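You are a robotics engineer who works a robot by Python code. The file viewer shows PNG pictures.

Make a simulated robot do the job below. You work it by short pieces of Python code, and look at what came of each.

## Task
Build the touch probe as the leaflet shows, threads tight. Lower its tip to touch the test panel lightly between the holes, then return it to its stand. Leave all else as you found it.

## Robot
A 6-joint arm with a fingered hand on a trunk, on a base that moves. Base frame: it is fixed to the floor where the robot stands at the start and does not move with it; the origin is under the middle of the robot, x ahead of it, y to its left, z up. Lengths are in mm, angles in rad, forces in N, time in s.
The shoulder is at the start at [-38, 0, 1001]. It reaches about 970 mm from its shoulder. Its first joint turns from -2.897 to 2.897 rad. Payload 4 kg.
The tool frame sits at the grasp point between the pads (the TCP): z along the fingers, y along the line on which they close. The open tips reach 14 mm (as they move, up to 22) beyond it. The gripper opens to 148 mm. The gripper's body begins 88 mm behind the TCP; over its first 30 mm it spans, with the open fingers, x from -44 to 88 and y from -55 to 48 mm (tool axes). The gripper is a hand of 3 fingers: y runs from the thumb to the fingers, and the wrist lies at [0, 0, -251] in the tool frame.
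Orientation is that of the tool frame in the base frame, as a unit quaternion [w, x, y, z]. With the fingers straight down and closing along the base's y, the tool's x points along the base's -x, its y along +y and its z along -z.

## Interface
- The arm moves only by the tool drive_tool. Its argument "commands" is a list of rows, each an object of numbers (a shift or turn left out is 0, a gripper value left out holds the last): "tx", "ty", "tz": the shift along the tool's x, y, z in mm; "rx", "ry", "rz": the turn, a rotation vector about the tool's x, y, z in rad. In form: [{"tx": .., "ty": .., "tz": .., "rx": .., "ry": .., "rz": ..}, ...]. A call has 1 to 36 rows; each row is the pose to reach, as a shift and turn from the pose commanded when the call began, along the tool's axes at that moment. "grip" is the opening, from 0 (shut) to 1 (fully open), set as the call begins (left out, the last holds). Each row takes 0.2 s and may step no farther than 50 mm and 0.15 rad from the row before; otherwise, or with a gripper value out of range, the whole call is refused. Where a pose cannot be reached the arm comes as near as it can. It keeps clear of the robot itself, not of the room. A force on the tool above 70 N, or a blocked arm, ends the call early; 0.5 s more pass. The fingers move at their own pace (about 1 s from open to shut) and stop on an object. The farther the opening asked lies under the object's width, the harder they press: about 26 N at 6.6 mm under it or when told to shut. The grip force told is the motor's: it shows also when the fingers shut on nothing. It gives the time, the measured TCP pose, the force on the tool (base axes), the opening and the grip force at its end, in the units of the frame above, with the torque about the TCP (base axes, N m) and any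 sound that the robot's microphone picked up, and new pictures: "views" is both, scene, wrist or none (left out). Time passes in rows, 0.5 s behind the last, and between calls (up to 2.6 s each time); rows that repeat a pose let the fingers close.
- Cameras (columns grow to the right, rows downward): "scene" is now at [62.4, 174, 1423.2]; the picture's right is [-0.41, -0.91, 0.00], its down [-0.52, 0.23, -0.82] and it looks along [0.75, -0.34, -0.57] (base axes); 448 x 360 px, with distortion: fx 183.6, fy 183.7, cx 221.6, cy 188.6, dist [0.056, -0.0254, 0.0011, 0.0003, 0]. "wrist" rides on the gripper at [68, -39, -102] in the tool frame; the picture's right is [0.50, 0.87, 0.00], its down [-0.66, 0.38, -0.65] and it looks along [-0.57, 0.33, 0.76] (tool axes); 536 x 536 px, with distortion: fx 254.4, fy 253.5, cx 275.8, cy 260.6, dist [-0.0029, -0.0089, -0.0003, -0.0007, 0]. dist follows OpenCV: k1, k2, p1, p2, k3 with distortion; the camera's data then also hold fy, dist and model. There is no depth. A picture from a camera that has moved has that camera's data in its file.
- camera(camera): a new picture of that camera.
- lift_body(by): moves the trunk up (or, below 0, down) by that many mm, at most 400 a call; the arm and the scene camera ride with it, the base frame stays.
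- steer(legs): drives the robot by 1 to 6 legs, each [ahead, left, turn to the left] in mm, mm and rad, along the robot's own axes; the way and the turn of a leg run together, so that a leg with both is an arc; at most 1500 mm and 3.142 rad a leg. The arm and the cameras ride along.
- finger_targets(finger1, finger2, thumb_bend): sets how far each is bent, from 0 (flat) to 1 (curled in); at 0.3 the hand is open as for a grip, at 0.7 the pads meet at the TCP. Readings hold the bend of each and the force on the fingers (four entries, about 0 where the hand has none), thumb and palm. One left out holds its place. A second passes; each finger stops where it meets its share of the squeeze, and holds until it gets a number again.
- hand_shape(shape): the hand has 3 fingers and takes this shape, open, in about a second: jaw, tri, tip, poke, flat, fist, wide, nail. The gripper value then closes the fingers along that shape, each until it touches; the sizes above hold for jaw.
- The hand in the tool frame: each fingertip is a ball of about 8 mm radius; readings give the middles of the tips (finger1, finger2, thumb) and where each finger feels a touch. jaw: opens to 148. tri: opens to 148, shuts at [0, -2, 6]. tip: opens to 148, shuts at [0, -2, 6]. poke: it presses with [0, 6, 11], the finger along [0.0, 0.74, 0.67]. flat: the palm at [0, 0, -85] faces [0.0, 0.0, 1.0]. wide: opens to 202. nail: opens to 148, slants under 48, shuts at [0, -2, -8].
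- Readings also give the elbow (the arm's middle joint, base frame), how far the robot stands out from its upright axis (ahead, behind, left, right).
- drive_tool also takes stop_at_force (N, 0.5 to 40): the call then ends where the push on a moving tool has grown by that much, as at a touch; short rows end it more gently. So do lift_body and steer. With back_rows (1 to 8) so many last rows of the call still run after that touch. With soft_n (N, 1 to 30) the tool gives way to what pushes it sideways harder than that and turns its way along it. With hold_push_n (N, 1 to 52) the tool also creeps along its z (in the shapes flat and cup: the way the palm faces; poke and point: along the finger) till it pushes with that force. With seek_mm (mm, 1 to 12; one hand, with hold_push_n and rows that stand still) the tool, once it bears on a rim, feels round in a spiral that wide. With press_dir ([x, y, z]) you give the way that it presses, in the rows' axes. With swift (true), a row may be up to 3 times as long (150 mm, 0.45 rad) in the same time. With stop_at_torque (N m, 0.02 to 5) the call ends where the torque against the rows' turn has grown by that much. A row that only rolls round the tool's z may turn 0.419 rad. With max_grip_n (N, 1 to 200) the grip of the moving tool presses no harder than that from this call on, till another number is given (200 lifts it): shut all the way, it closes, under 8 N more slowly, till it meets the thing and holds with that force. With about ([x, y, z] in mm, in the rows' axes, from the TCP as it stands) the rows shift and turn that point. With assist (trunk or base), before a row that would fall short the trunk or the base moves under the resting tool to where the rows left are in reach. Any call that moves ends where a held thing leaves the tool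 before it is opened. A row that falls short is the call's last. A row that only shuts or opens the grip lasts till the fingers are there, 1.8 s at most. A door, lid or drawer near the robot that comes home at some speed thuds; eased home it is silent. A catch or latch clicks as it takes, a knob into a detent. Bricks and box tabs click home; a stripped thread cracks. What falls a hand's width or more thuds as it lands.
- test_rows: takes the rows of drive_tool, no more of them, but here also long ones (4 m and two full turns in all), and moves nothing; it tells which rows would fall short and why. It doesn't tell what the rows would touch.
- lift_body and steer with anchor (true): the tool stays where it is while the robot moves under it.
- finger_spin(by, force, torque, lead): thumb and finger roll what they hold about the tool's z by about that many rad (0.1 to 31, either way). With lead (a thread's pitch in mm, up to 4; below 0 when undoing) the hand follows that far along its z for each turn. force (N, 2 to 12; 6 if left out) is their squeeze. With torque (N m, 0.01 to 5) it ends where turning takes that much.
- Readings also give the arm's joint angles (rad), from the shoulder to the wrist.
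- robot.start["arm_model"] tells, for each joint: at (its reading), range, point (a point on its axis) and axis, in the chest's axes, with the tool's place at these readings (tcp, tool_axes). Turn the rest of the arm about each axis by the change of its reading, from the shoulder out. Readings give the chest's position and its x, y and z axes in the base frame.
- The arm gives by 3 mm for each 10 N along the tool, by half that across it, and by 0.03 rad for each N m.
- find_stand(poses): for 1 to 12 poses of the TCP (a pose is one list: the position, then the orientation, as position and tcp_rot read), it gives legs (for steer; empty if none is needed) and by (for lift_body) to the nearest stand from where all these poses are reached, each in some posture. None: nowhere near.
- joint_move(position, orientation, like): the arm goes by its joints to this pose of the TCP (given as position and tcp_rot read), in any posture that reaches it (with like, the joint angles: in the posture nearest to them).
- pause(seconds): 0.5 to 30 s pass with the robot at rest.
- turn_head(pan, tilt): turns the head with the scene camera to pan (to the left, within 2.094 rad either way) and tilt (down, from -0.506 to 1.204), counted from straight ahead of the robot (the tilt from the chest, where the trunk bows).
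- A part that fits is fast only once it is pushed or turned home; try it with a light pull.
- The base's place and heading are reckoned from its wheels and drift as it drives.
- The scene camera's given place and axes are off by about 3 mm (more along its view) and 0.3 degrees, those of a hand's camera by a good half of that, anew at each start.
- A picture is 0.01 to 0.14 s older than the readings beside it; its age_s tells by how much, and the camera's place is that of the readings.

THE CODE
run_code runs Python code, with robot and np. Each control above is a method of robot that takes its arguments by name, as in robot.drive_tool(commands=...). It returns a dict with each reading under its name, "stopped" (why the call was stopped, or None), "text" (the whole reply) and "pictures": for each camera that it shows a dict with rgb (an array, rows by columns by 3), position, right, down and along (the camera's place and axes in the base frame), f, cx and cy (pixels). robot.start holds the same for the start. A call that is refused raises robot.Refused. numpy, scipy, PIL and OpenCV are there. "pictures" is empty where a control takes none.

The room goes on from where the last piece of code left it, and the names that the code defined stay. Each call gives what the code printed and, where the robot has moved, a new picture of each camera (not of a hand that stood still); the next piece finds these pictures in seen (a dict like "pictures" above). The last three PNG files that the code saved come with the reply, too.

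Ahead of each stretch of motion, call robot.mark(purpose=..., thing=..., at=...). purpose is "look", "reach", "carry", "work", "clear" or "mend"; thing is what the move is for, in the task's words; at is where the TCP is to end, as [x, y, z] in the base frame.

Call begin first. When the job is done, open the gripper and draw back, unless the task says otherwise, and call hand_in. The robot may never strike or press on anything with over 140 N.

Request:
begin()

```text
The code runs in /workdir/runs/start0.
time_s: 0.0
position: [461.0, 10.0, 1133.1]
tcp_rot: [0.0, 0.0, 1.0, 0.0]
wrist_force: [-0.6, -0.2, -0.6]
moment: [0.01, -0.01, -0.01]
gripper_width: 148.1
grip_force: 0.0
shape: jaw
bend: [0.3, 0.3, 0.3]
finger forces: [0.0, 0.0, 0.1, 0.0, 0.0, 0.1]
fingertips: [[71.2, 41.3, 6.2], [-71.1, 40.5, 6.5], [0.1, -81.5, 5.8]]
joint angles: [-0.023, 0.122, 0.0, 1.246, -0.003, 1.574, -1.55]
elbow: [116.2, 2.4, 1345.8]
trunk travel left (down, up): [-150.0, 167.0]
robot x, y, heading: [1.0, -1.2, 0.001]
stands out: [544.0, 316.0, 362.0, 260.0]
chest position: [-65.8, 0.4, 1006.0]
chest axes: [[0.9806, 0.0, -0.196], [0.0, 1.0, 0.0], [0.196, 0.0, 0.9806]]
head pan, tilt: [-0.421, 0.604]
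at 0 s; pictures: scene, wrist
```

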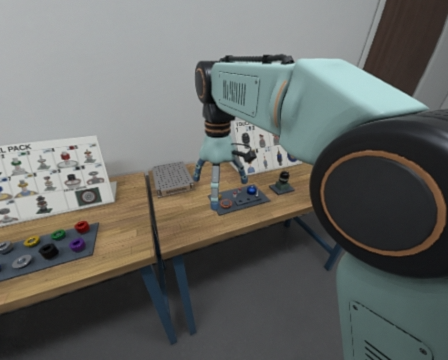

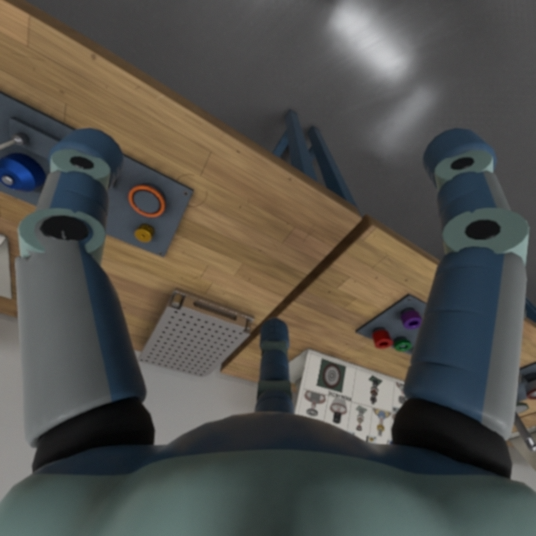

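```python
import numpy as np, cv2, os
from PIL import Image
print(os.getcwd())
s=robot.start
for k,v in s.items():
    if k not in('pictures','text'): print(k,v)
for k,p in s['pictures'].items():
    print(k,{a:b for a,b in p.items() if a!='rgb'})
def save(p,name,scale=3,crop=None):
    im=p['rgb'] if isinstance(p,dict) else p
    if crop: 
        x0,y0,x1,y1=crop; im=im[y0:y1,x0:x1]
    im=cv2.resize(np.ascontiguousarray(im),None,fx=scale,fy=scale,interpolation=cv2.INTER_CUBIC)
    Image.fromarray(im).save(name)
save(s['pictures']['scene'],'a.png',3)
save(s['pictures']['wrist'],'b.png',2)
```

```text
/workdir/runs/start0
stopped None
time_s 0.0
position [461.0, 10.0, 1133.1]
tcp_rot [0.0, 0.0, 1.0, 0.0]
wrist_force [-0.6, -0.2, -0.6]
moment [0.01, -0.01, -0.01]
gripper_width 148.1
grip_force 0.0
shape jaw
bend [0.3, 0.3, 0.3]
finger forces [0.0, 0.0, 0.1, 0.0, 0.0, 0.1]
fingertips [[71.2, 41.3, 6.2], [-71.1, 40.5, 6.5], [0.1, -81.5, 5.8]]
joint angles [-0.023, 0.122, 0.0, 1.246, -0.003, 1.574, -1.55]
elbow [116.2, 2.4, 1345.8]
trunk travel left (down, up) [-150.0, 167.0]
robot x, y, heading [1.0, -1.2, 0.001]
stands out [544.0, 316.0, 362.0, 260.0]
chest position [-65.8, 0.4, 1006.0]
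chest axes [[0.9806, 0.0, -0.196], [0.0, 1.0, 0.0], [0.196, 0.0, 0.9806]]
head pan, tilt [-0.421, 0.604]
arm_model {'at': [-0.02234, 0.12235, 0.0, 1.24669, -0.00436, 1.57516, -1.54898], 'range': [[-2.86234, 2.86234], [-1.46608, 2.05949], [0.0, 0.0], [0.03491, 2.56563], [-2.86234, 2.86234], [-2.00713, 2.00713], [-3.00197, 3.00197]], 'point': [[30.0, 0.0, -167.5], [30.0, 0.0, 0.0], [43.7, 0.3, 111.5], [113.4, 1.9, 367.0], [214.1, 4.1, 426.4], [444.3, 9.3, 473.4], [458.1, 9.3, 404.8]], 'axis': [[0.0, 0.0, -1.0], [-0.0224, 0.9997, 0.0], [0.0, 0.0, 0.0], [-0.0224, 0.9997, 0.0], [0.9795, 0.0219, 0.2003], [-0.0215, 0.9998, -0.0042], [0.1961, 0.0001, -0.9806]], 'slides': [False, False, False, False, False, False, False], 'tcp': [493.5, 9.3, 227.6], 'tool_axes': [[-0.9806, -0.0001, -0.1961], [-0.0002, 1.0, 0.0], [0.1961, 0.0001, -0.9806]]}
scene {'position': array([  62.4,  174. , 1423.2]), 'right': array([-0.4078, -0.9131,  0.    ]), 'down': array([-0.519 ,  0.2318, -0.8227]), 'along': array([ 0.7512, -0.3355, -0.5685]), 'f': 183.6, 'cx': 221.6, 'cy': 188.6, 'fy': 183.7, 'dist': array([ 0.056 , -0.0254,  0.0011,  0.0003,  0.    ]), 'model': 'radial', 'age_s': 0.134}
wrist {'position': array([ 393.5,  -29.6, 1235.3]), 'right': array([-4.999e-01,  8.661e-01, -1.000e-04]), 'down': array([0.6554, 0.3784, 0.6537]), 'along': array([ 0.5661,  0.3268, -0.7568]), 'f': 254.4, 'cx': 275.8, 'cy': 260.6, 'fy': 253.5, 'dist': array([-0.0029, -0.0089, -0.0003, -0.0007,  0.    ]), 'model': 'radial', 'age_s': 0.129}
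at 0 s; pictures: a.png, b.png
```

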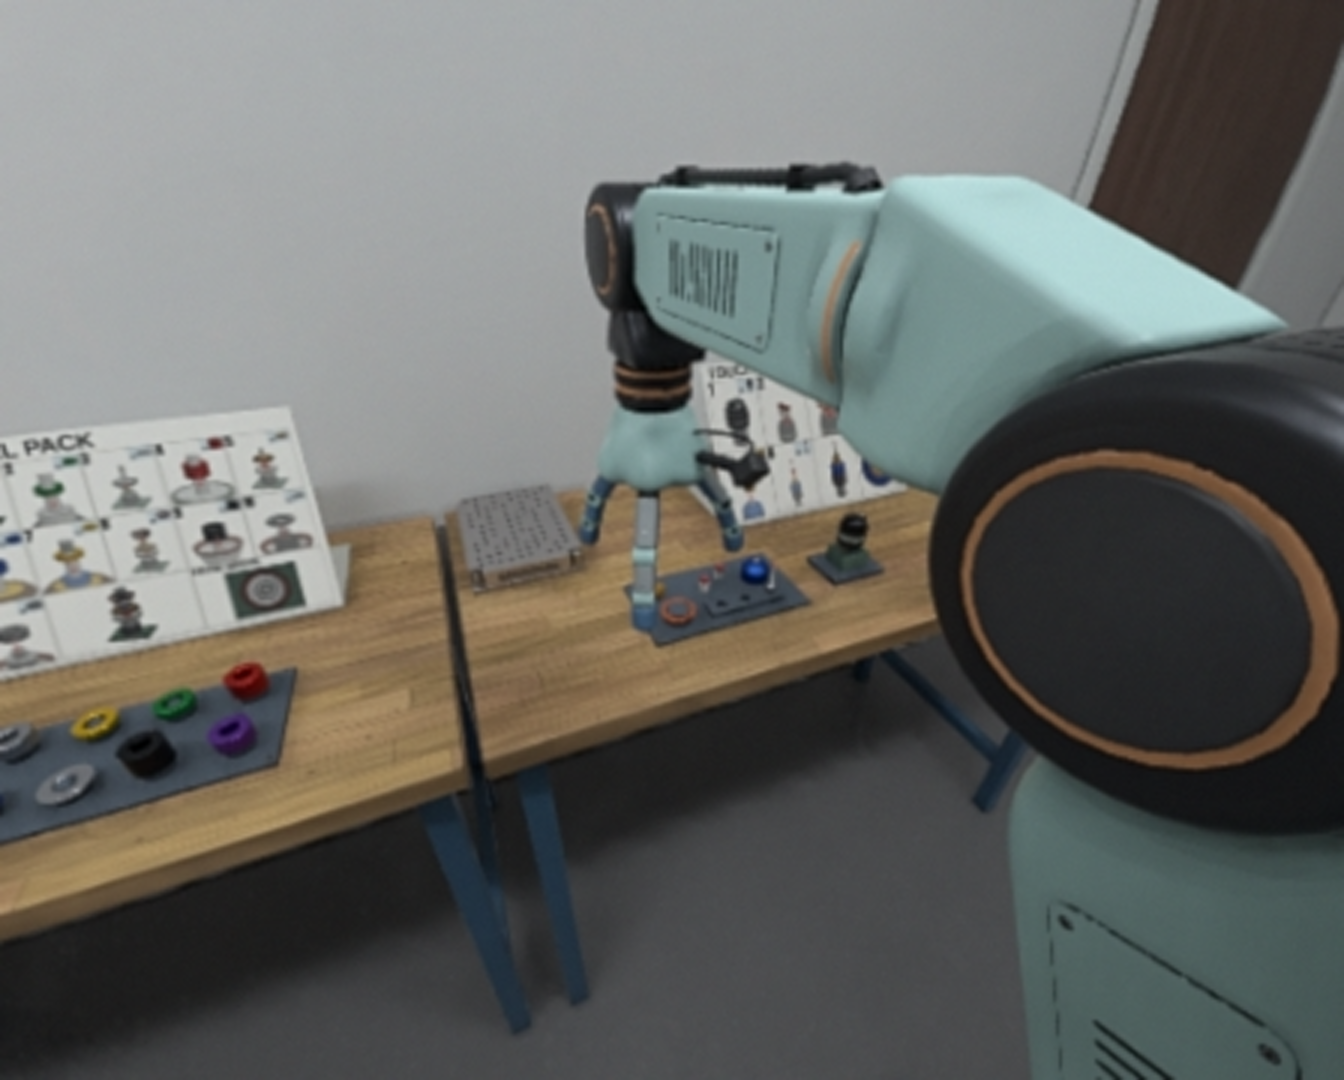

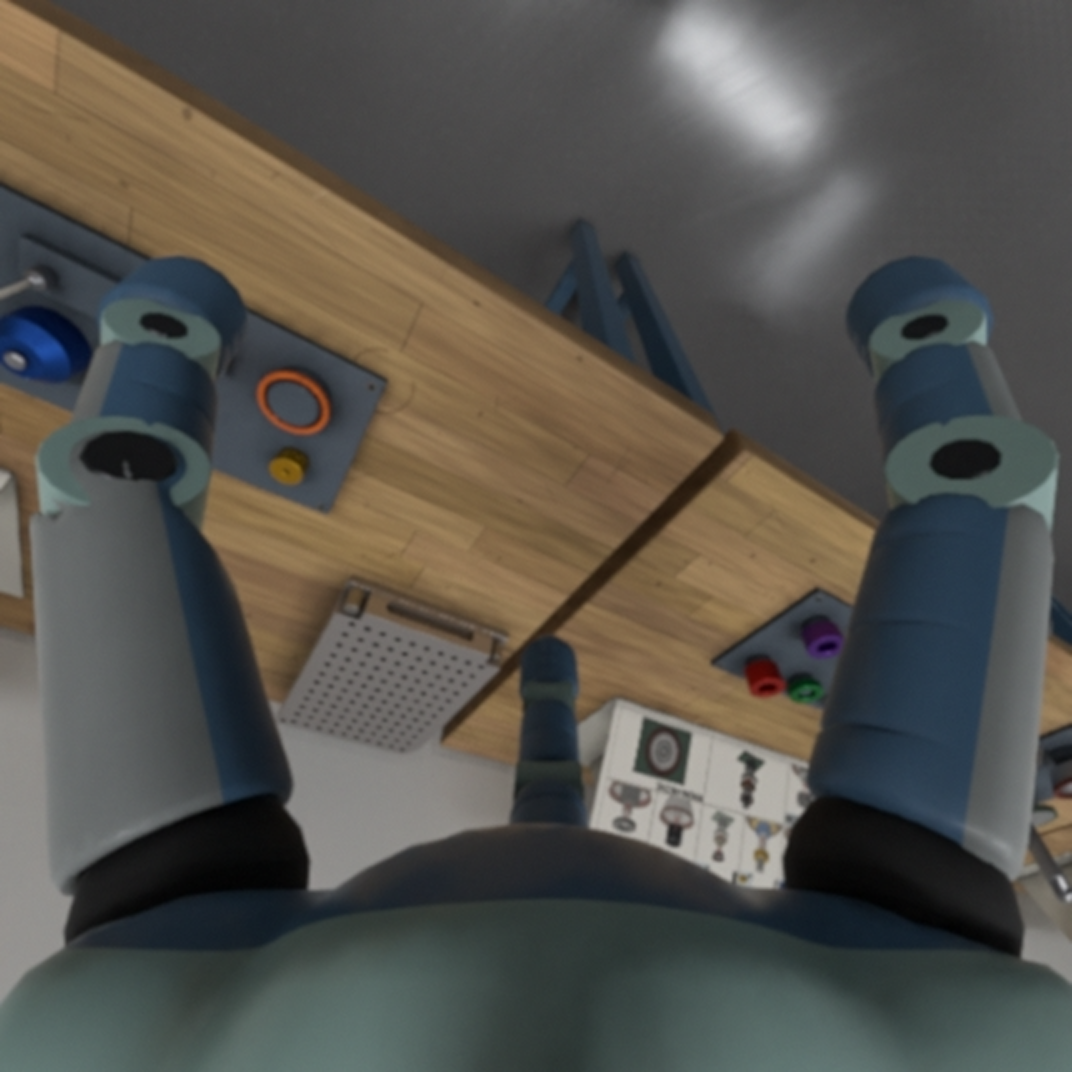

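```python
from scipy.spatial.transform import Rotation as Rot
def K(p): return np.array([[p['f'],0,p['cx']],[0,p['fy'],p['cy']],[0,0,1.]])
def Rc(p):
    M=np.array([p['right'],p['down'],p['along']],float).T
    u,_,vt=np.linalg.svd(M); return u@vt
def ray(p,uv):
    q=cv2.undistortPointsIter(np.array([[uv]],float),K(p),np.array(p['dist'],float),None,None,(3,100,1e-9))[0,0]
    d=Rc(p)@np.array([q[0],q[1],1.]); return np.array(p['position'],float),d/np.linalg.norm(d)
def proj(p,X):
    X=np.atleast_2d(np.array(X,float)); c=(X-p['position'])@Rc(p)
    uv,_=cv2.projectPoints(c,np.zeros(3),np.zeros(3),K(p),np.array(p['dist'],float)); return uv[:,0,:]
def onz(p,uv,z):
    o,d=ray(p,uv); return o+d*(z-o[2])/d[2]
def tri(obs):
    A=np.zeros((3,3));b=np.zeros(3);rs=[ray(p,uv) for p,uv in obs]
    for o,d in rs:
        M=np.eye(3)-np.outer(d,d);A+=M;b+=M@o
    X=np.linalg.solve(A,b)
    return X,[float(np.linalg.norm(np.cross(X-o,d))) for o,d in rs]
def up(uv,sc,off=(0,0)): return ((uv[0]+.5)/sc-.5+off[0],(uv[1]+.5)/sc-.5+off[1])
np.set_printoptions(precision=2,suppress=True)
S0=s['pictures']['scene'];W0=s['pictures']['wrist']
for n,a,b in [('ring',(678,609),(293,402)),('traycorner',(659,644),(387,380)),('blue',(757,563),(14,358)),('panelFL',(474,569),(508,636)),('panelFR',(583,546),(350,580)),('tablecorner',(481,764),(732,432)),('red',(247,674),(765,686))]:
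    print(n,tri([(S0,up(a,3)),(W0,up(b,2))]))
save(S0,'a.png',8,(190,105,320,225))
```

```text
ring (array([ 632.53, -101.61,  909.69]), [1.2544539847134517, 1.2544539847132998])
traycorner (array([590.89, -51.44, 894.93]), [0.15297097850365085, 0.15297097850357833])
blue (array([ 696.49, -276.96,  904.1 ]), [0.6760059623813489, 0.676005962381433])
panelFL (array([802.72, 153.39, 927.71]), [17.714627470576, 17.71462747057591])
panelFR (array([770.32, -11.3 , 948.53]), [16.183360683437996, 16.18336068343791])
tablecorner (array([506.86, 204.13, 877.73]), [1.796513094859277, 1.7965130948591408])
red (array([723.8 , 441.5 , 920.79]), [1.0138736608265726, 1.013873660826645])
at 0 s; pictures: a.png
```

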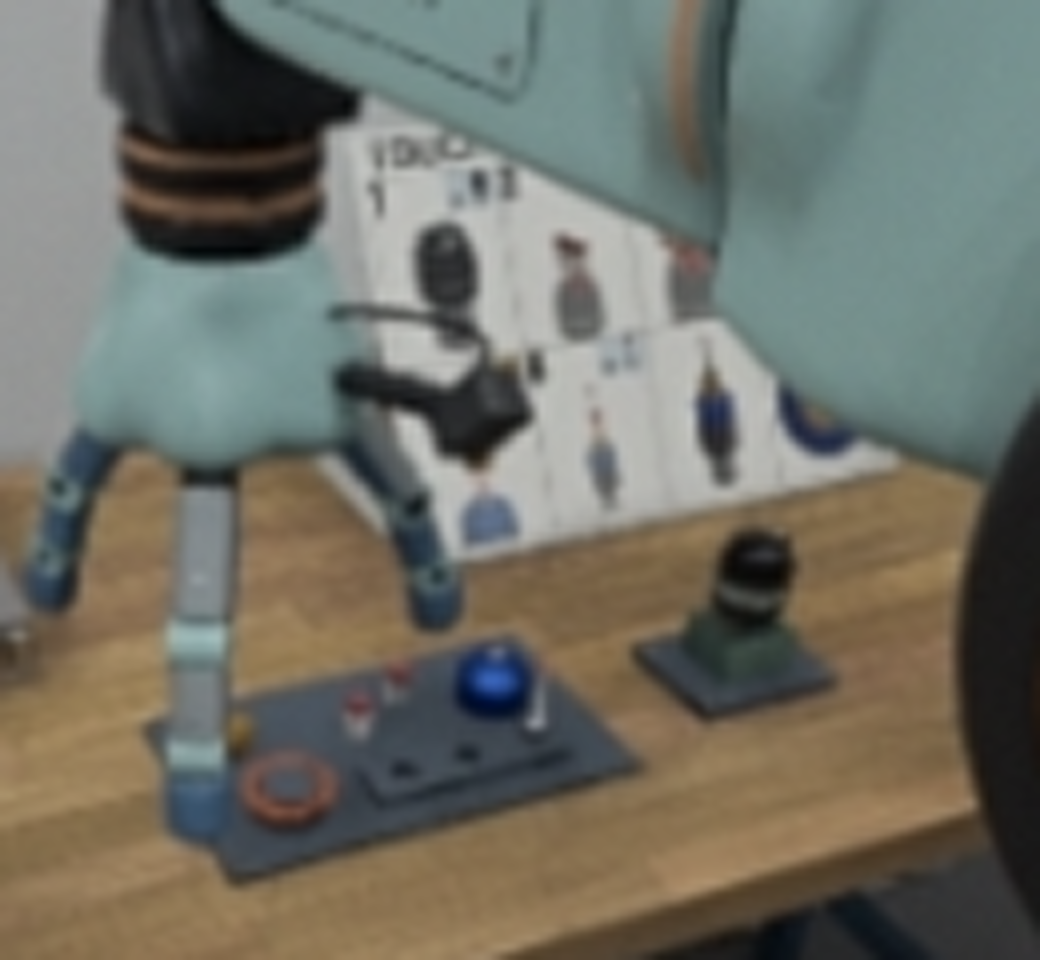

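```python
o=(190,105)
for n,a,z in [('trayFL',(235,880),895),('trayFR',(643,765),895),('trayBR',(515,635),895),('trayBL',(143,728),895),('standFL',(708,712),898),('standFR',(835,675),898),('standBL',(632,648),898),('leafBL',(455,560),892),('leafBR',(897,462),892)]:
    print(n,onz(S0,up(a,8,o),z))
for n,a,z in [('panel',(508,636),925),('panel',(350,580),925),('panel',(280,718),925),('panel',(407,752),925),('edge',(732,432),890),('edge',(0,0),890)]:
    print(n,onz(W0,up(a,2),z))
for n,a,z in [('panel',(474,569),925),('panel',(583,546),925),('panel',(549,485),925),('panel',(456,501),925),('edge',(481,764),890),('edge',(935,610),890)]:
    print(n,onz(S0,up(a,3),z))
for a,b in [((474,569),(508,636)),((583,546),(350,580)),((549,485),(280,718)),((456,501),(407,752))]:
    print(tri([(S0,up(a,3)),(W0,up(b,2))]))
q=[0,0,1,0]
print(robot.find_stand(poses=[[630,-100,900]+q,[700,-460,960]+q,[700,-460,1100]+q,[830,60,1050]+q])['text'])
save(W0,'b.png',6,(120,270,270,390))
save(S0,'a.png',10,(145,150,205,205))
```

```text
trayFL [590.07 -49.42 895.  ]
trayFR [ 583.5 -303.3  895. ]
trayBR [ 730.55 -310.13  895.  ]
trayBL [734.5  -51.78 895.  ]
standFL [ 607.24 -367.3   898.  ]
standFR [ 607.11 -463.71  898.  ]
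standBL [ 683.22 -367.45  898.  ]
leafBL [ 835.31 -326.64  892.  ]
leafBR [ 825.29 -722.59  892.  ]
panel [779.11 142.02 925.  ]
panel [776.01 -17.63 925.  ]
panel [1065.04  -23.66  925.  ]
panel [1073.75  140.45  925.  ]
edge [501.57 194.54 890.  ]
edge [ 493.1  -284.76  890.  ]
panel [838.4  157.82 925.  ]
panel [833.69 -18.02 925.  ]
panel [1082.12  -23.18  925.  ]
panel [1085.55  155.14  925.  ]
edge [498.77 204.46 890.  ]
edge [ 496.34 -465.84  890.  ]
(array([802.72, 153.39, 927.71]), [17.714627470576, 17.71462747057591])
(array([770.32, -11.3 , 948.53]), [16.183360683437996, 16.18336068343791])
(array([1086.53,  -23.9 ,  918.94]), [3.5357861960779897, 3.5357861960780035])
(array([1131.35,  154.47,  900.7 ]), [1.805780354362294, 1.8057803543622424])
legs: [[375.0, -150.0, 0.0]]
by: 100.0
at 0 s; pictures: scene, wrist, b.png, a.png
```

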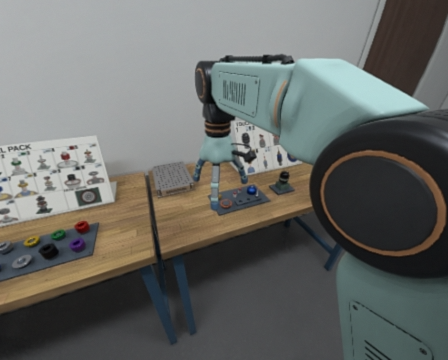

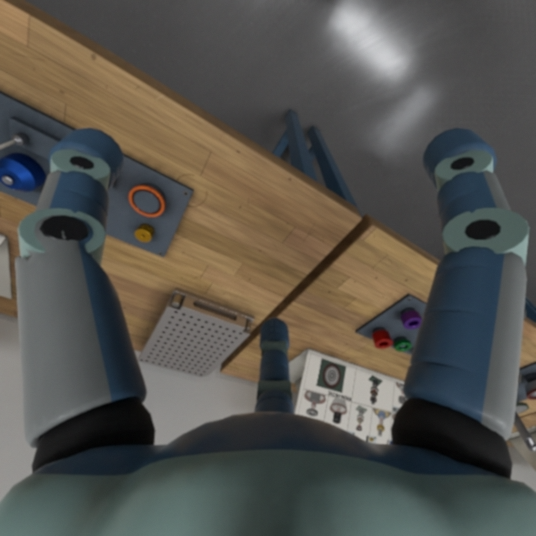

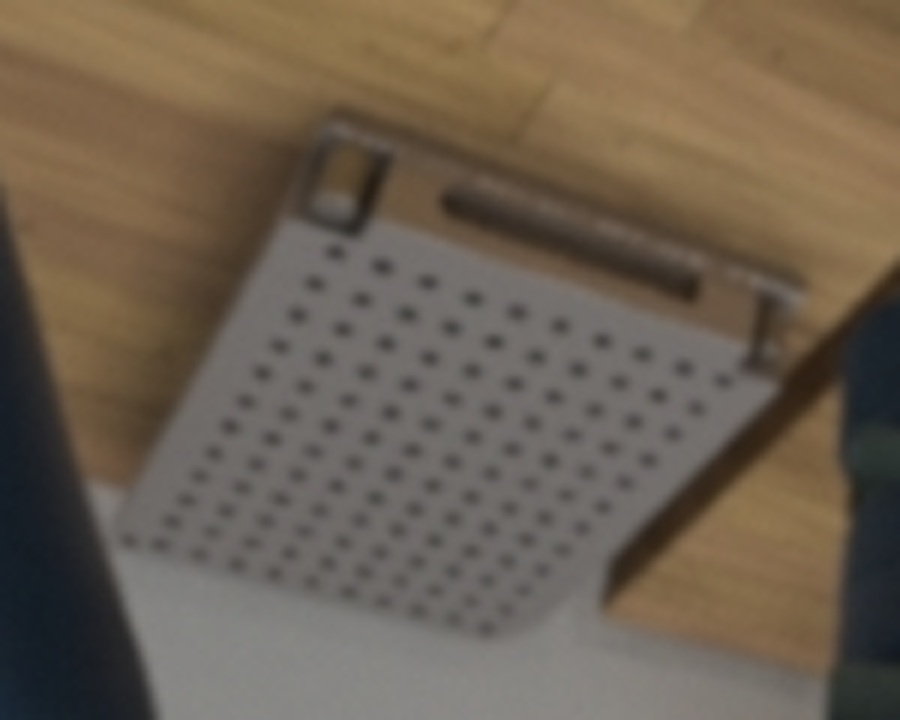

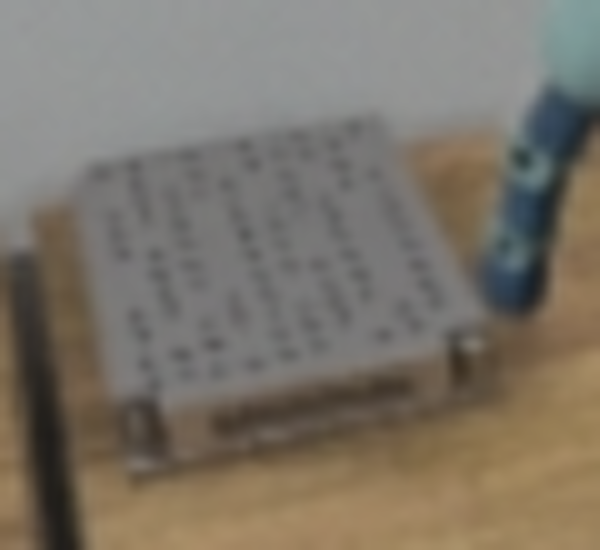

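```python
from scipy.optimize import least_squares
AM=s['arm_model']
q0=np.array(AM['at']);RNG=np.array(AM['range']);PT=np.array(AM['point']);AX=np.array(AM['axis'])
T0R=np.array(AM['tool_axes']).T; T0p=np.array(AM['tcp'])
idx=[0,1,3,4,5,6]
def fk(q,cp,cR,full=False):
    R=np.eye(3);t=np.zeros(3);pts=[]
    for i in range(7):
        pts.append(R@PT[i]+t)
        if i==2: continue
        Ri=Rot.from_rotvec(AX[i]/np.linalg.norm(AX[i])*(q[i]-q0[i])).as_matrix()
        t=R@(PT[i]-Ri@PT[i])+t; R=R@Ri
    p=cR@(R@T0p+t)+cp; RR=cR@R@T0R
    return (p,RR,[cR@x+cp for x in pts]) if full else (p,RR)
def ik(p,R,cp,cR,qi):
    qi=np.array(qi,float)
    def f(x):
        q=qi.copy();q[idx]=x
        a,b=fk(q,cp,cR)
        return np.r_[a-p,200*Rot.from_matrix(b@R.T).as_rotvec()]
    lo,hi=RNG[idx,0],RNG[idx,1]
    r=least_squares(f,np.clip(qi[idx],lo+1e-3,hi-1e-3),bounds=(lo,hi))
    q=qi.copy();q[idx]=r.x;return q,np.linalg.norm(r.fun)
def q2R(q): return Rot.from_quat([q[1],q[2],q[3],q[0]]).as_matrix()
def R2q(R):
    x=Rot.from_matrix(R).as_quat();return [float(x[3]),float(x[0]),float(x[1]),float(x[2])]
def Rz(a): return Rot.from_rotvec([0,0,a]).as_matrix()
RD=q2R([0,0,1,0])
def Rh(az,up=True):
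    z=np.array([np.cos(az),np.sin(az),0]);x=np.array([0,0,1. if up else -1.]);return np.c_[x,np.cross(z,x),z]
cp0=np.array(s['chest position']);cR0=np.array(s['chest axes']).T
print(fk(q0,cp0,cR0))
for bx,by in[(100,-270),(140,-270),(180,-270)]:
    cp=cp0+[bx,by,0];print(bx,by)
    for n,p,R in[('far',[720,-90,900],RD),('stand',[645,-415,1080],RD),('side',[645,-415,960],Rh(-.26)),('panel',[865,20,1020],Rh(.36,False))]:
        qi=q0.copy()
        if n in('side','panel'): qi=np.array([0,.5,0,2,0,-1,-1.55 if n=='side' else 1.55])
        print('  ',n,ik(np.array(p),R,cp,cR0,qi))
```

```text
(array([ 462.74,    9.7 , 1132.46]), array([[-1., -0.,  0.],
       [-0.,  1.,  0.],
       [-0.,  0., -1.]]))
100 -270
   far (array([-0.28,  0.8 ,  0.  ,  0.76, -0.06,  1.39, -1.28]), np.float64(3.41885989721721e-13))
   stand (array([ 0.28,  0.46,  0.  ,  0.88,  0.05,  1.62, -1.84]), np.float64(2.551296599845137e-13))
   side (array([ 0.23,  0.4 ,  0.  ,  2.34,  0.03, -1.36,  1.61]), np.float64(1.372789871016767e-13))
   panel (array([-0.3 ,  0.69,  0.  ,  1.37,  2.86,  0.67,  1.73]), np.float64(21.830160839199944))
140 -270
   far (array([-0.3 ,  0.64,  0.  ,  1.06, -0.06,  1.25, -1.25]), np.float64(6.115406276664931e-13))
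   stand (array([ 0.3 ,  0.31,  0.  ,  1.12,  0.06,  1.52, -1.87]), np.float64(1.1547374037301725e-13))
   side (array([ 0.26,  0.37,  0.  ,  2.46,  0.  , -1.45,  1.62]), np.float64(2.0711095463660737e-13))
   panel (array([-0.3 ,  0.6 ,  0.  ,  1.55,  2.86,  0.75,  1.71]), np.float64(27.102875833609506))
180 -270
   far (array([-0.32,  0.52,  0.  ,  1.29, -0.07,  1.15, -1.22]), np.float64(3.2670672137502097e-13))
   stand (array([ 0.33,  0.19,  0.  ,  1.31,  0.06,  1.45, -1.9 ]), np.float64(4.973838912726812e-14))
   side (array([ 0.3 ,  0.35,  0.  ,  2.57, -0.04, -1.54,  1.63]), np.float64(4.1394361315591315))
   panel (array([-0.31,  0.52,  0.  ,  1.7 ,  2.86,  0.83,  1.7 ]), np.float64(32.093324829829896))
at 0 s; pictures: none, as the robot has not moved
```

```python
robot.mark(purpose='reach',thing='touch probe parts on the right bench',at=[591,-260,1133])
r=robot.steer(legs=[[130,-270,0]])
print(r['text'])
S1=r['pictures']['scene']
W1=robot.camera(camera='wrist')['pictures']['wrist']
save(S1,'a.png',3);save(W1,'b.png',2)
```

```text
time_s: 3.0
position: [587.4, -260.7, 1132.8]
tcp_rot: [0.0, 0.0, 1.0, 0.0]
wrist_force: [-0.2, -0.1, 0.3]
moment: [0.0, -0.03, 0.02]
gripper_width: 148.1
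grip_force: 0.1
shape: jaw
bend: [0.3, 0.3, 0.3]
finger forces: [0.0, 0.0, 0.1, 0.0, 0.0, 0.0]
fingertips: [[71.2, 41.3, 6.2], [-71.1, 40.5, 6.5], [0.1, -81.5, 5.8]]
joint angles: [-0.023, 0.122, 0.0, 1.246, -0.003, 1.576, -1.55]
elbow: [242.3, -268.5, 1343.3]
trunk travel left (down, up): [-150.0, 167.0]
robot x, y, heading: [124.5, -269.8, 0.001]
stands out: [544.0, 316.0, 363.0, 260.0]
chest position: [59.1, -271.1, 1006.6]
chest axes: [[0.9806, 0.0, -0.1958], [-0.0001, 1.0, -0.0006], [0.1958, 0.0006, 0.9806]]
head pan, tilt: [-0.421, 0.604]
at 3 s; pictures: scene, wrist, a.png, b.png
```

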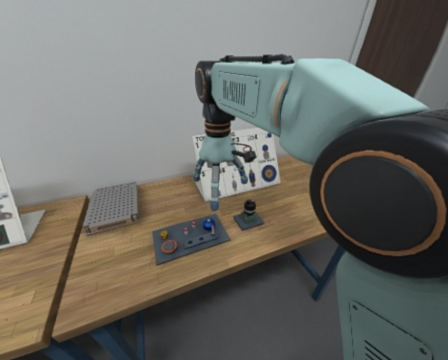

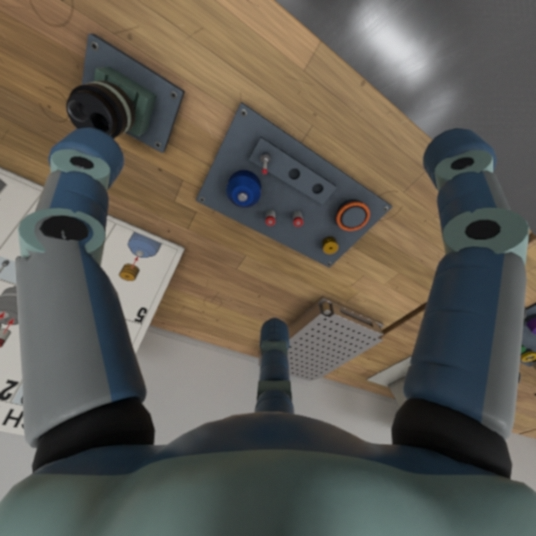

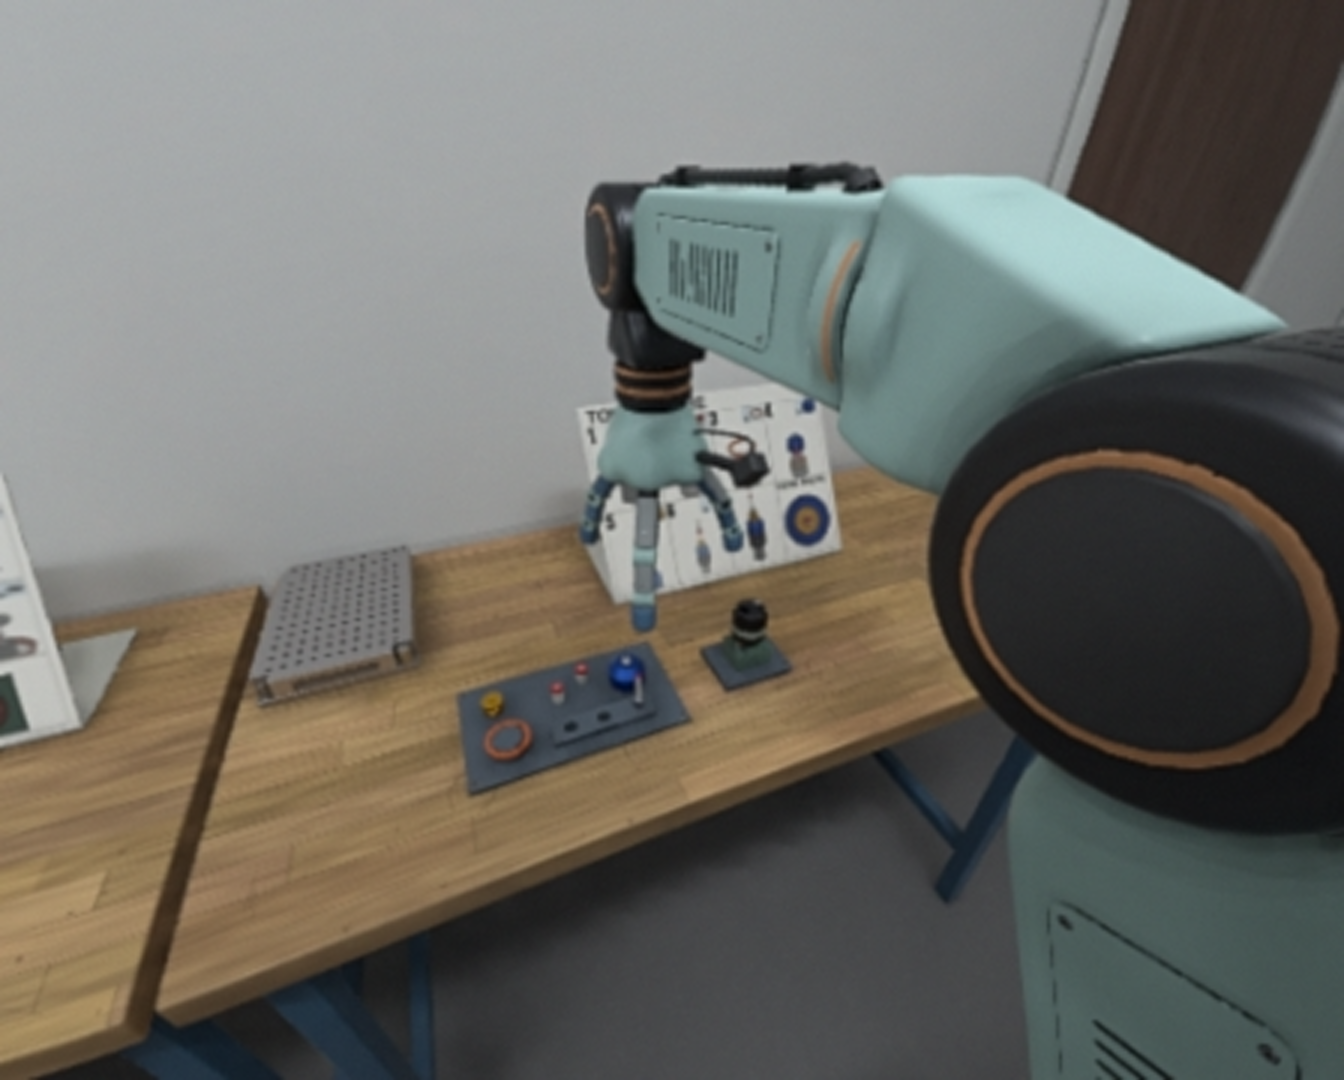

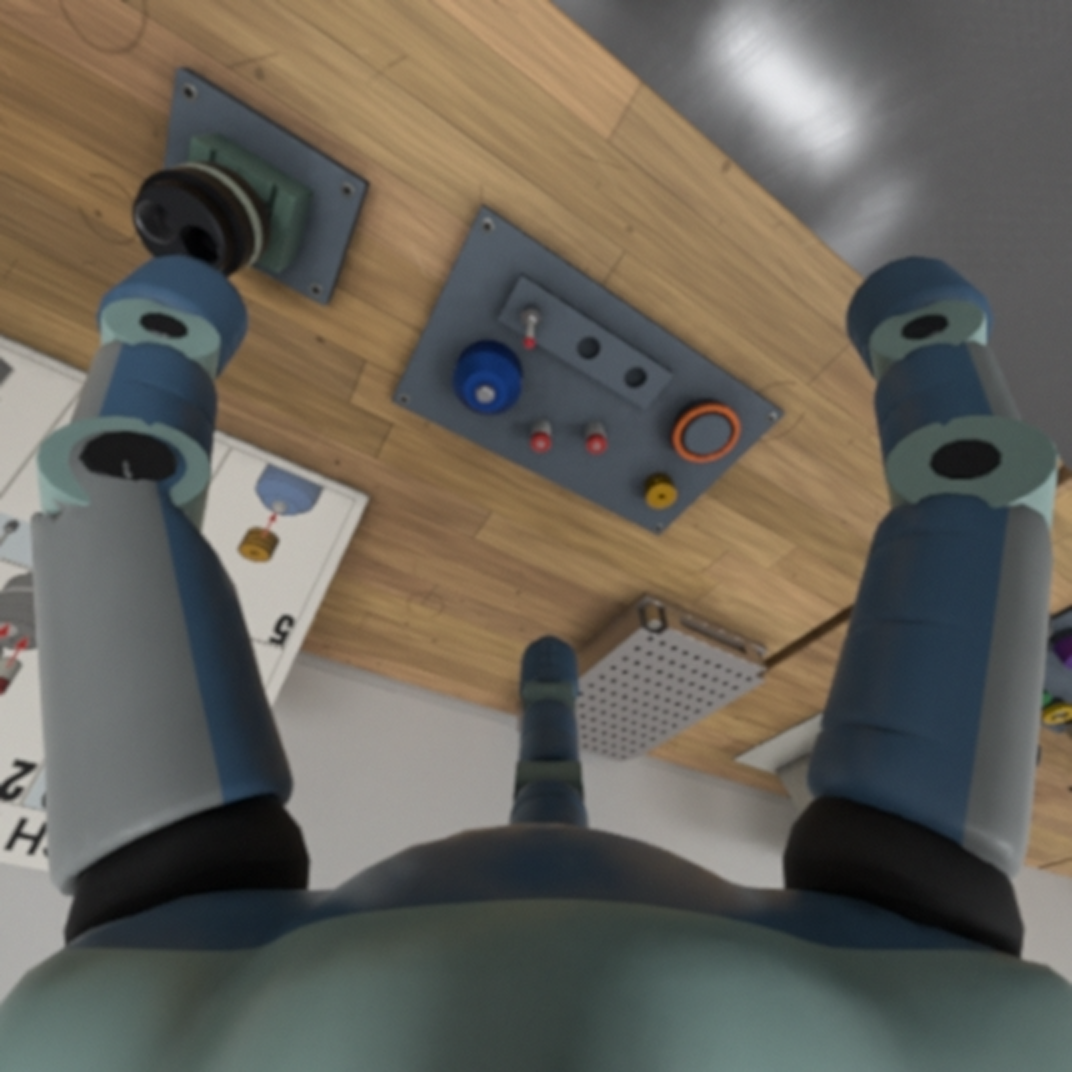

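```python
print('TL',tri([(S0,up((338,128),8,o)),(S1,up((577,408),3))]))
print('BL',tri([(S0,up((455,560),8,o)),(S1,up((616,602),3)),(W1,up((369,497),2))]))
print('BL',tri([(S1,up((616,602),3)),(W1,up((369,497),2))]))
print('BR',onz(S1,up((843,549),3),893))
for n,a,b in [('trayFL',(471,794),(785,412)),('trayFR',(691,719),(483,205)),('trayBR',(648,645),(393,401)),('trayBL',(458,693),(660,534)),('standFL',(728,690),(369,184)),('standFR',(790,668),(181,67)),('standBL',(701,651),(329,305)),('bodytop',(749,608),(178,218)),('ring',(508,738),(706,433)),('brass',(491,701),(660,492)),('cell1',(558,686),(597,445)),('cell2',(581,668),(541,442)),('blue',(626,659),(485,394))]:
    print(n,tri([(S1,up(a,3)),(W1,up(b,2))]))
save(W1,'b.png',5,(190,95,400,275))
save(W1,'a.png',7,(55,25,195,160))
save(S1,'c.png',8,(185,120,290,240))
```

```text
TL (array([1006.78, -311.54, 1146.15]), [4.284519459785953, 4.284519459785746])
BL (array([ 803.56, -298.87,  917.23]), [6.1287510944367645, 8.073397304409154, 4.1227225148345665])
BL (array([ 832.67, -301.05,  891.62]), [1.8647580437537332, 1.86475804375376])
BR [ 812.89 -718.34  893.  ]
trayFL (array([594.58, -50.9 , 885.93]), [0.36883917165466346, 0.3688391716546194])
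trayFR (array([ 586.36, -308.63,  887.09]), [0.7875466985411478, 0.7875466985411849])
trayBR (array([ 742.09, -314.69,  875.31]), [0.7245045736097838, 0.7245045736096564])
trayBL (array([743.06, -56.07, 888.64]), [1.660548053723415, 1.6605480537233925])
standFL (array([ 608.4 , -370.88,  888.83]), [0.6478038288388688, 0.6478038288388361])
standFR (array([ 605.41, -466.44,  893.05]), [2.1597507941183562, 2.159750794118372])
standBL (array([ 689.31, -373.8 ,  885.93]), [0.3968536337777244, 0.3968536337777592])
bodytop (array([ 635.16, -413.08,  990.87]), [3.360281957033554, 3.3602819570335845])
ring (array([ 634.14, -100.52,  903.76]), [1.5641435640494121, 1.5641435640494719])
brass (array([699.05, -92.57, 900.5 ]), [2.947174848283039, 2.947174848283116])
cell1 (array([ 678.1 , -170.42,  914.67]), [0.8811503375130133, 0.8811503375129673])
cell2 (array([ 698.93, -206.07,  911.27]), [1.3880760247494826, 1.3880760247492536])
blue (array([ 677.53, -260.31,  924.75]), [1.2824652332221236, 1.2824652332223976])
at 3 s; pictures: b.png, a.png, c.png
```

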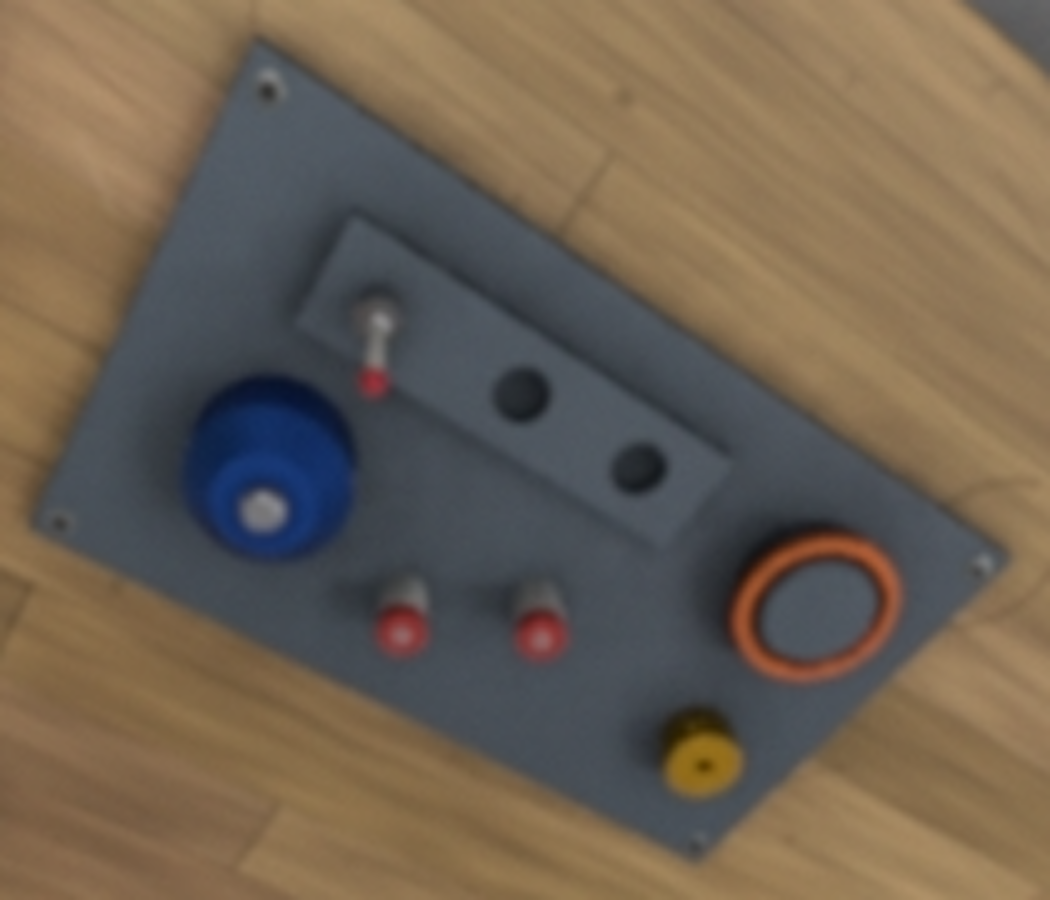

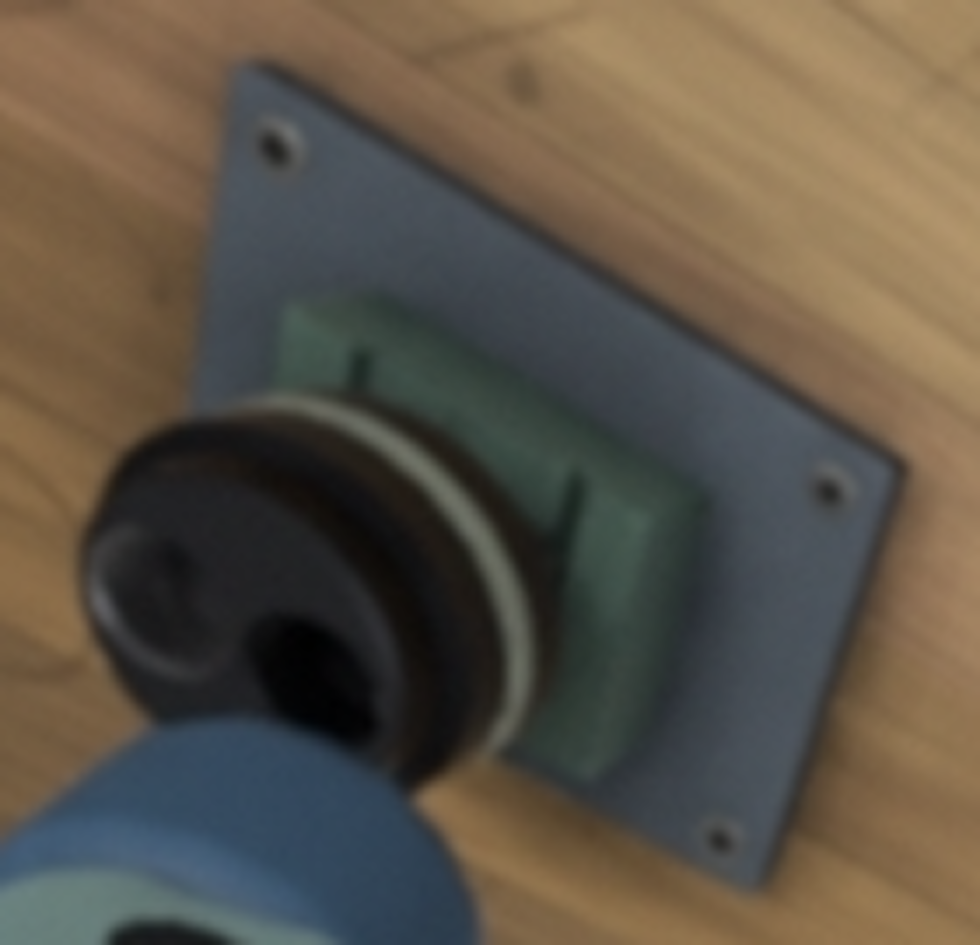

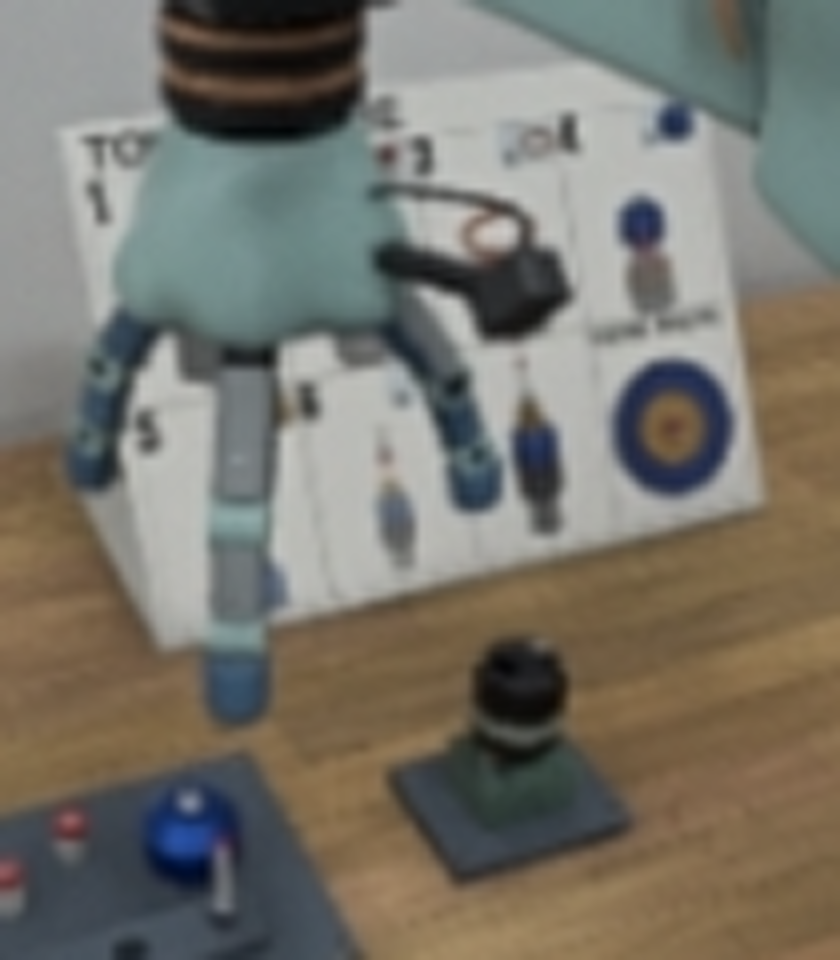

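```python
from scipy.spatial.transform import Slerp
ST={'r':r}
def pose():
    r=ST['r'];return np.array(r['position'],float),q2R(r['tcp_rot'])
def rows_for(poses,p0=None,R0=None):
    if p0 is None: p0,R0=pose()
    out=[]
    for p,R in poses:
        t=R0.T@(np.array(p)-p0);w=Rot.from_matrix(R0.T@R).as_rotvec()
        out.append(dict(tx=float(t[0]),ty=float(t[1]),tz=float(t[2]),rx=float(w[0]),ry=float(w[1]),rz=float(w[2])))
    return out
def path(wps,step=40,astep=0.12,p0=None,R0=None,ease=True,blend=25):
    if p0 is None: p0,R0=pose()
    W=[(p0,R0)]+[(np.array(p,float),R) for p,R in wps]
    P=[];Q=[]
    for (a,Ra),(b,Rb) in zip(W[:-1],W[1:]):
        w=Rot.from_matrix(Ra.T@Rb).as_rotvec()
        n=max(2,int(max(np.linalg.norm(b-a),np.linalg.norm(w)*step/astep)))
        for t in np.linspace(0,1,n,endpoint=False):
            P.append(a+(b-a)*t);Q.append(Ra@Rot.from_rotvec(w*t).as_matrix())
    P.append(W[-1][0]);Q.append(W[-1][1]);P=np.array(P)
    if blend and len(wps)>1:
        Ps=P.copy()
        for i in range(len(P)):
            k=min(blend,i,len(P)-1-i);Ps[i]=P[i-k:i+k+1].mean(0)
        P=Ps
    d=[max(np.linalg.norm(P[i+1]-P[i])/step,np.linalg.norm(Rot.from_matrix(Q[i].T@Q[i+1]).as_rotvec())/astep) for i in range(len(P)-1)]
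    c=np.r_[0,np.cumsum(d)];L=c[-1]
    n=max(1,int(np.ceil(L+(1.0 if ease and L>1 else 0))))
    v=np.ones(n)
    if ease and n>2: v[0]=.6;v[-1]=.4
    u=np.cumsum(v)/v.sum()*L
    out=[]
    for x in u:
        i=min(len(P)-2,max(0,int(np.searchsorted(c,x))-1));f=np.clip((x-c[i])/max(d[i],1e-9),0,1)
        out.append((P[i]+(P[i+1]-P[i])*f,Q[i]@Rot.from_rotvec(Rot.from_matrix(Q[i].T@Q[i+1]).as_rotvec()*f).as_matrix()))
    return out
def brief(r):
    print('t',r['time_s'],'pos',r['position'],'rot',r['tcp_rot'],'F',r['wrist_force'],'M',r['moment'],'w',r['gripper_width'],'gf',r['grip_force'],'stopped',r['stopped'])
    print('   ff',r['finger forces'],'tips',r['fingertips'],'q',r['joint angles'])
    for l in r['text'].split('\n'):
        k=l.split(':')[0]
        if k not in('time_s','position','tcp_rot','wrist_force','moment','gripper_width','grip_force','shape','bend','finger forces','fingertips','joint angles','elbow','trunk travel left (down, up)','robot x, y, heading','stands out','chest position','chest axes','head pan, tilt'): print('   >',l)
def drive(poses,quiet=False,**kw):
    r=robot.drive_tool(commands=rows_for(poses),**kw);ST['r']=r
    if not quiet: brief(r)
    return r
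def go(wps,step=40,astep=0.12,blend=25,**kw): return drive(path(wps,step,astep,blend=blend),**kw)
def cam(n='wrist'): return robot.camera(camera=n)['pictures'][n]
p_,R_=pose()
CAMp=R_.T@(W1['position']-p_);CAMR=R_.T@Rc(W1);print(CAMp,CAMR)
def vcam(p,R):
    c=dict(W1);c['position']=np.array(p)+R@CAMp;M=R@CAMR;c['right'],c['down'],c['along']=M.T;return c
Rl=Rot.from_rotvec([0,-np.radians(32),0]).as_matrix()@Rz(np.radians(-30))@RD
Rl=Rz(np.radians(-2))@Rl
cpos=np.array([640,-503,1215]);pl=cpos-Rl@CAMp
print(pl,proj(vcam(pl,Rl),[[830,-303,890],[815,-720,890],[990,-310,1150],[975,-725,1150]]))
print(robot.test_rows(commands=rows_for(path([(pl,Rl)])))['text'])
print(ik(pl,Rl,np.array(r['chest position']),cR0,q0))
```

```text
[  68.4  -40.  -102.9] [[ 0.5  -0.65 -0.57]
 [ 0.87  0.38  0.33]
 [ 0.   -0.65  0.76]]
[ 761.67 -506.81 1169.72] [[465.11  26.88]
 [ 82.2   25.29]
 [425.53 289.61]
 [121.5  289.02]]
every row is in reach
fingertips at the last pose, as now bent (base frame): [[733.0, -436.0, 1143.0], [835.0, -510.0, 1208.0], [728.0, -578.0, 1143.0]]
(array([ 0.47,  0.47,  0.  ,  0.72,  0.31,  1.26, -1.47]), np.float64(2.4004953422519317e-13))
at 3 s; pictures: scene, wrist
```

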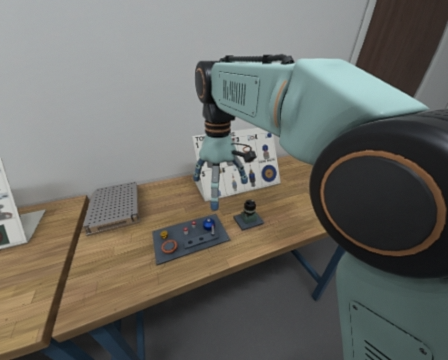

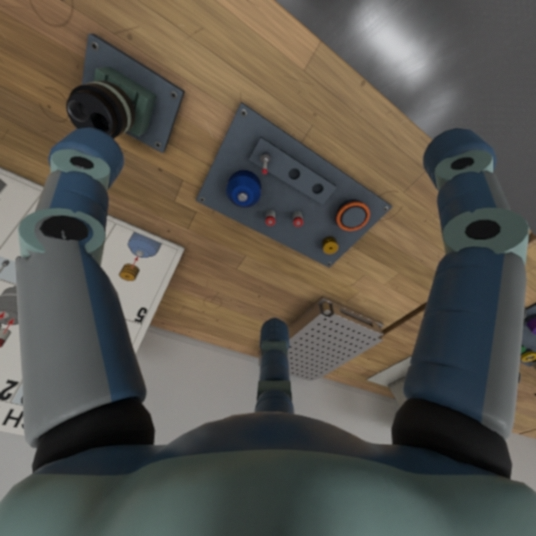

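```python
robot.mark(purpose='look',thing='leaflet',at=pl.tolist())
r=go([(pl,Rl)],views='both')
W2=r['pictures']['wrist'];S2=r['pictures']['scene']
W2=cam()
c=np.array([[990,-310,1150],[975,-725,1150],[815,-720,890],[830,-303,890]],float)
H=cv2.getPerspectiveTransform(np.float32(proj(W2,c)),np.float32([[60,60],[1320,60],[1320,950],[60,950]]))
Image.fromarray(cv2.warpPerspective(W2['rgb'],H,(1400,1020),flags=cv2.INTER_CUBIC)).save('a.png')
```

```text
t 5.3 pos [760.8, -507.9, 1170.4] rot [0.266, 0.266, 0.924, 0.066] F [-0.1, -0.6, 0.3] M [0.01, 0.01, 0.04] w 148.1 gf 0.1 stopped None
   ff [0.1, 0.0, 0.0, 0.0, 0.1, 0.0] tips [[71.2, 41.3, 6.2], [-71.1, 40.5, 6.5], [0.1, -81.5, 5.8]] q [0.473, 0.48, 0.0, 0.695, 0.312, 1.279, -1.464]
   > joints allow a turn about the tool's z of: [4.363, -1.396]
at 5 s; pictures: scene, wrist, a.png
```

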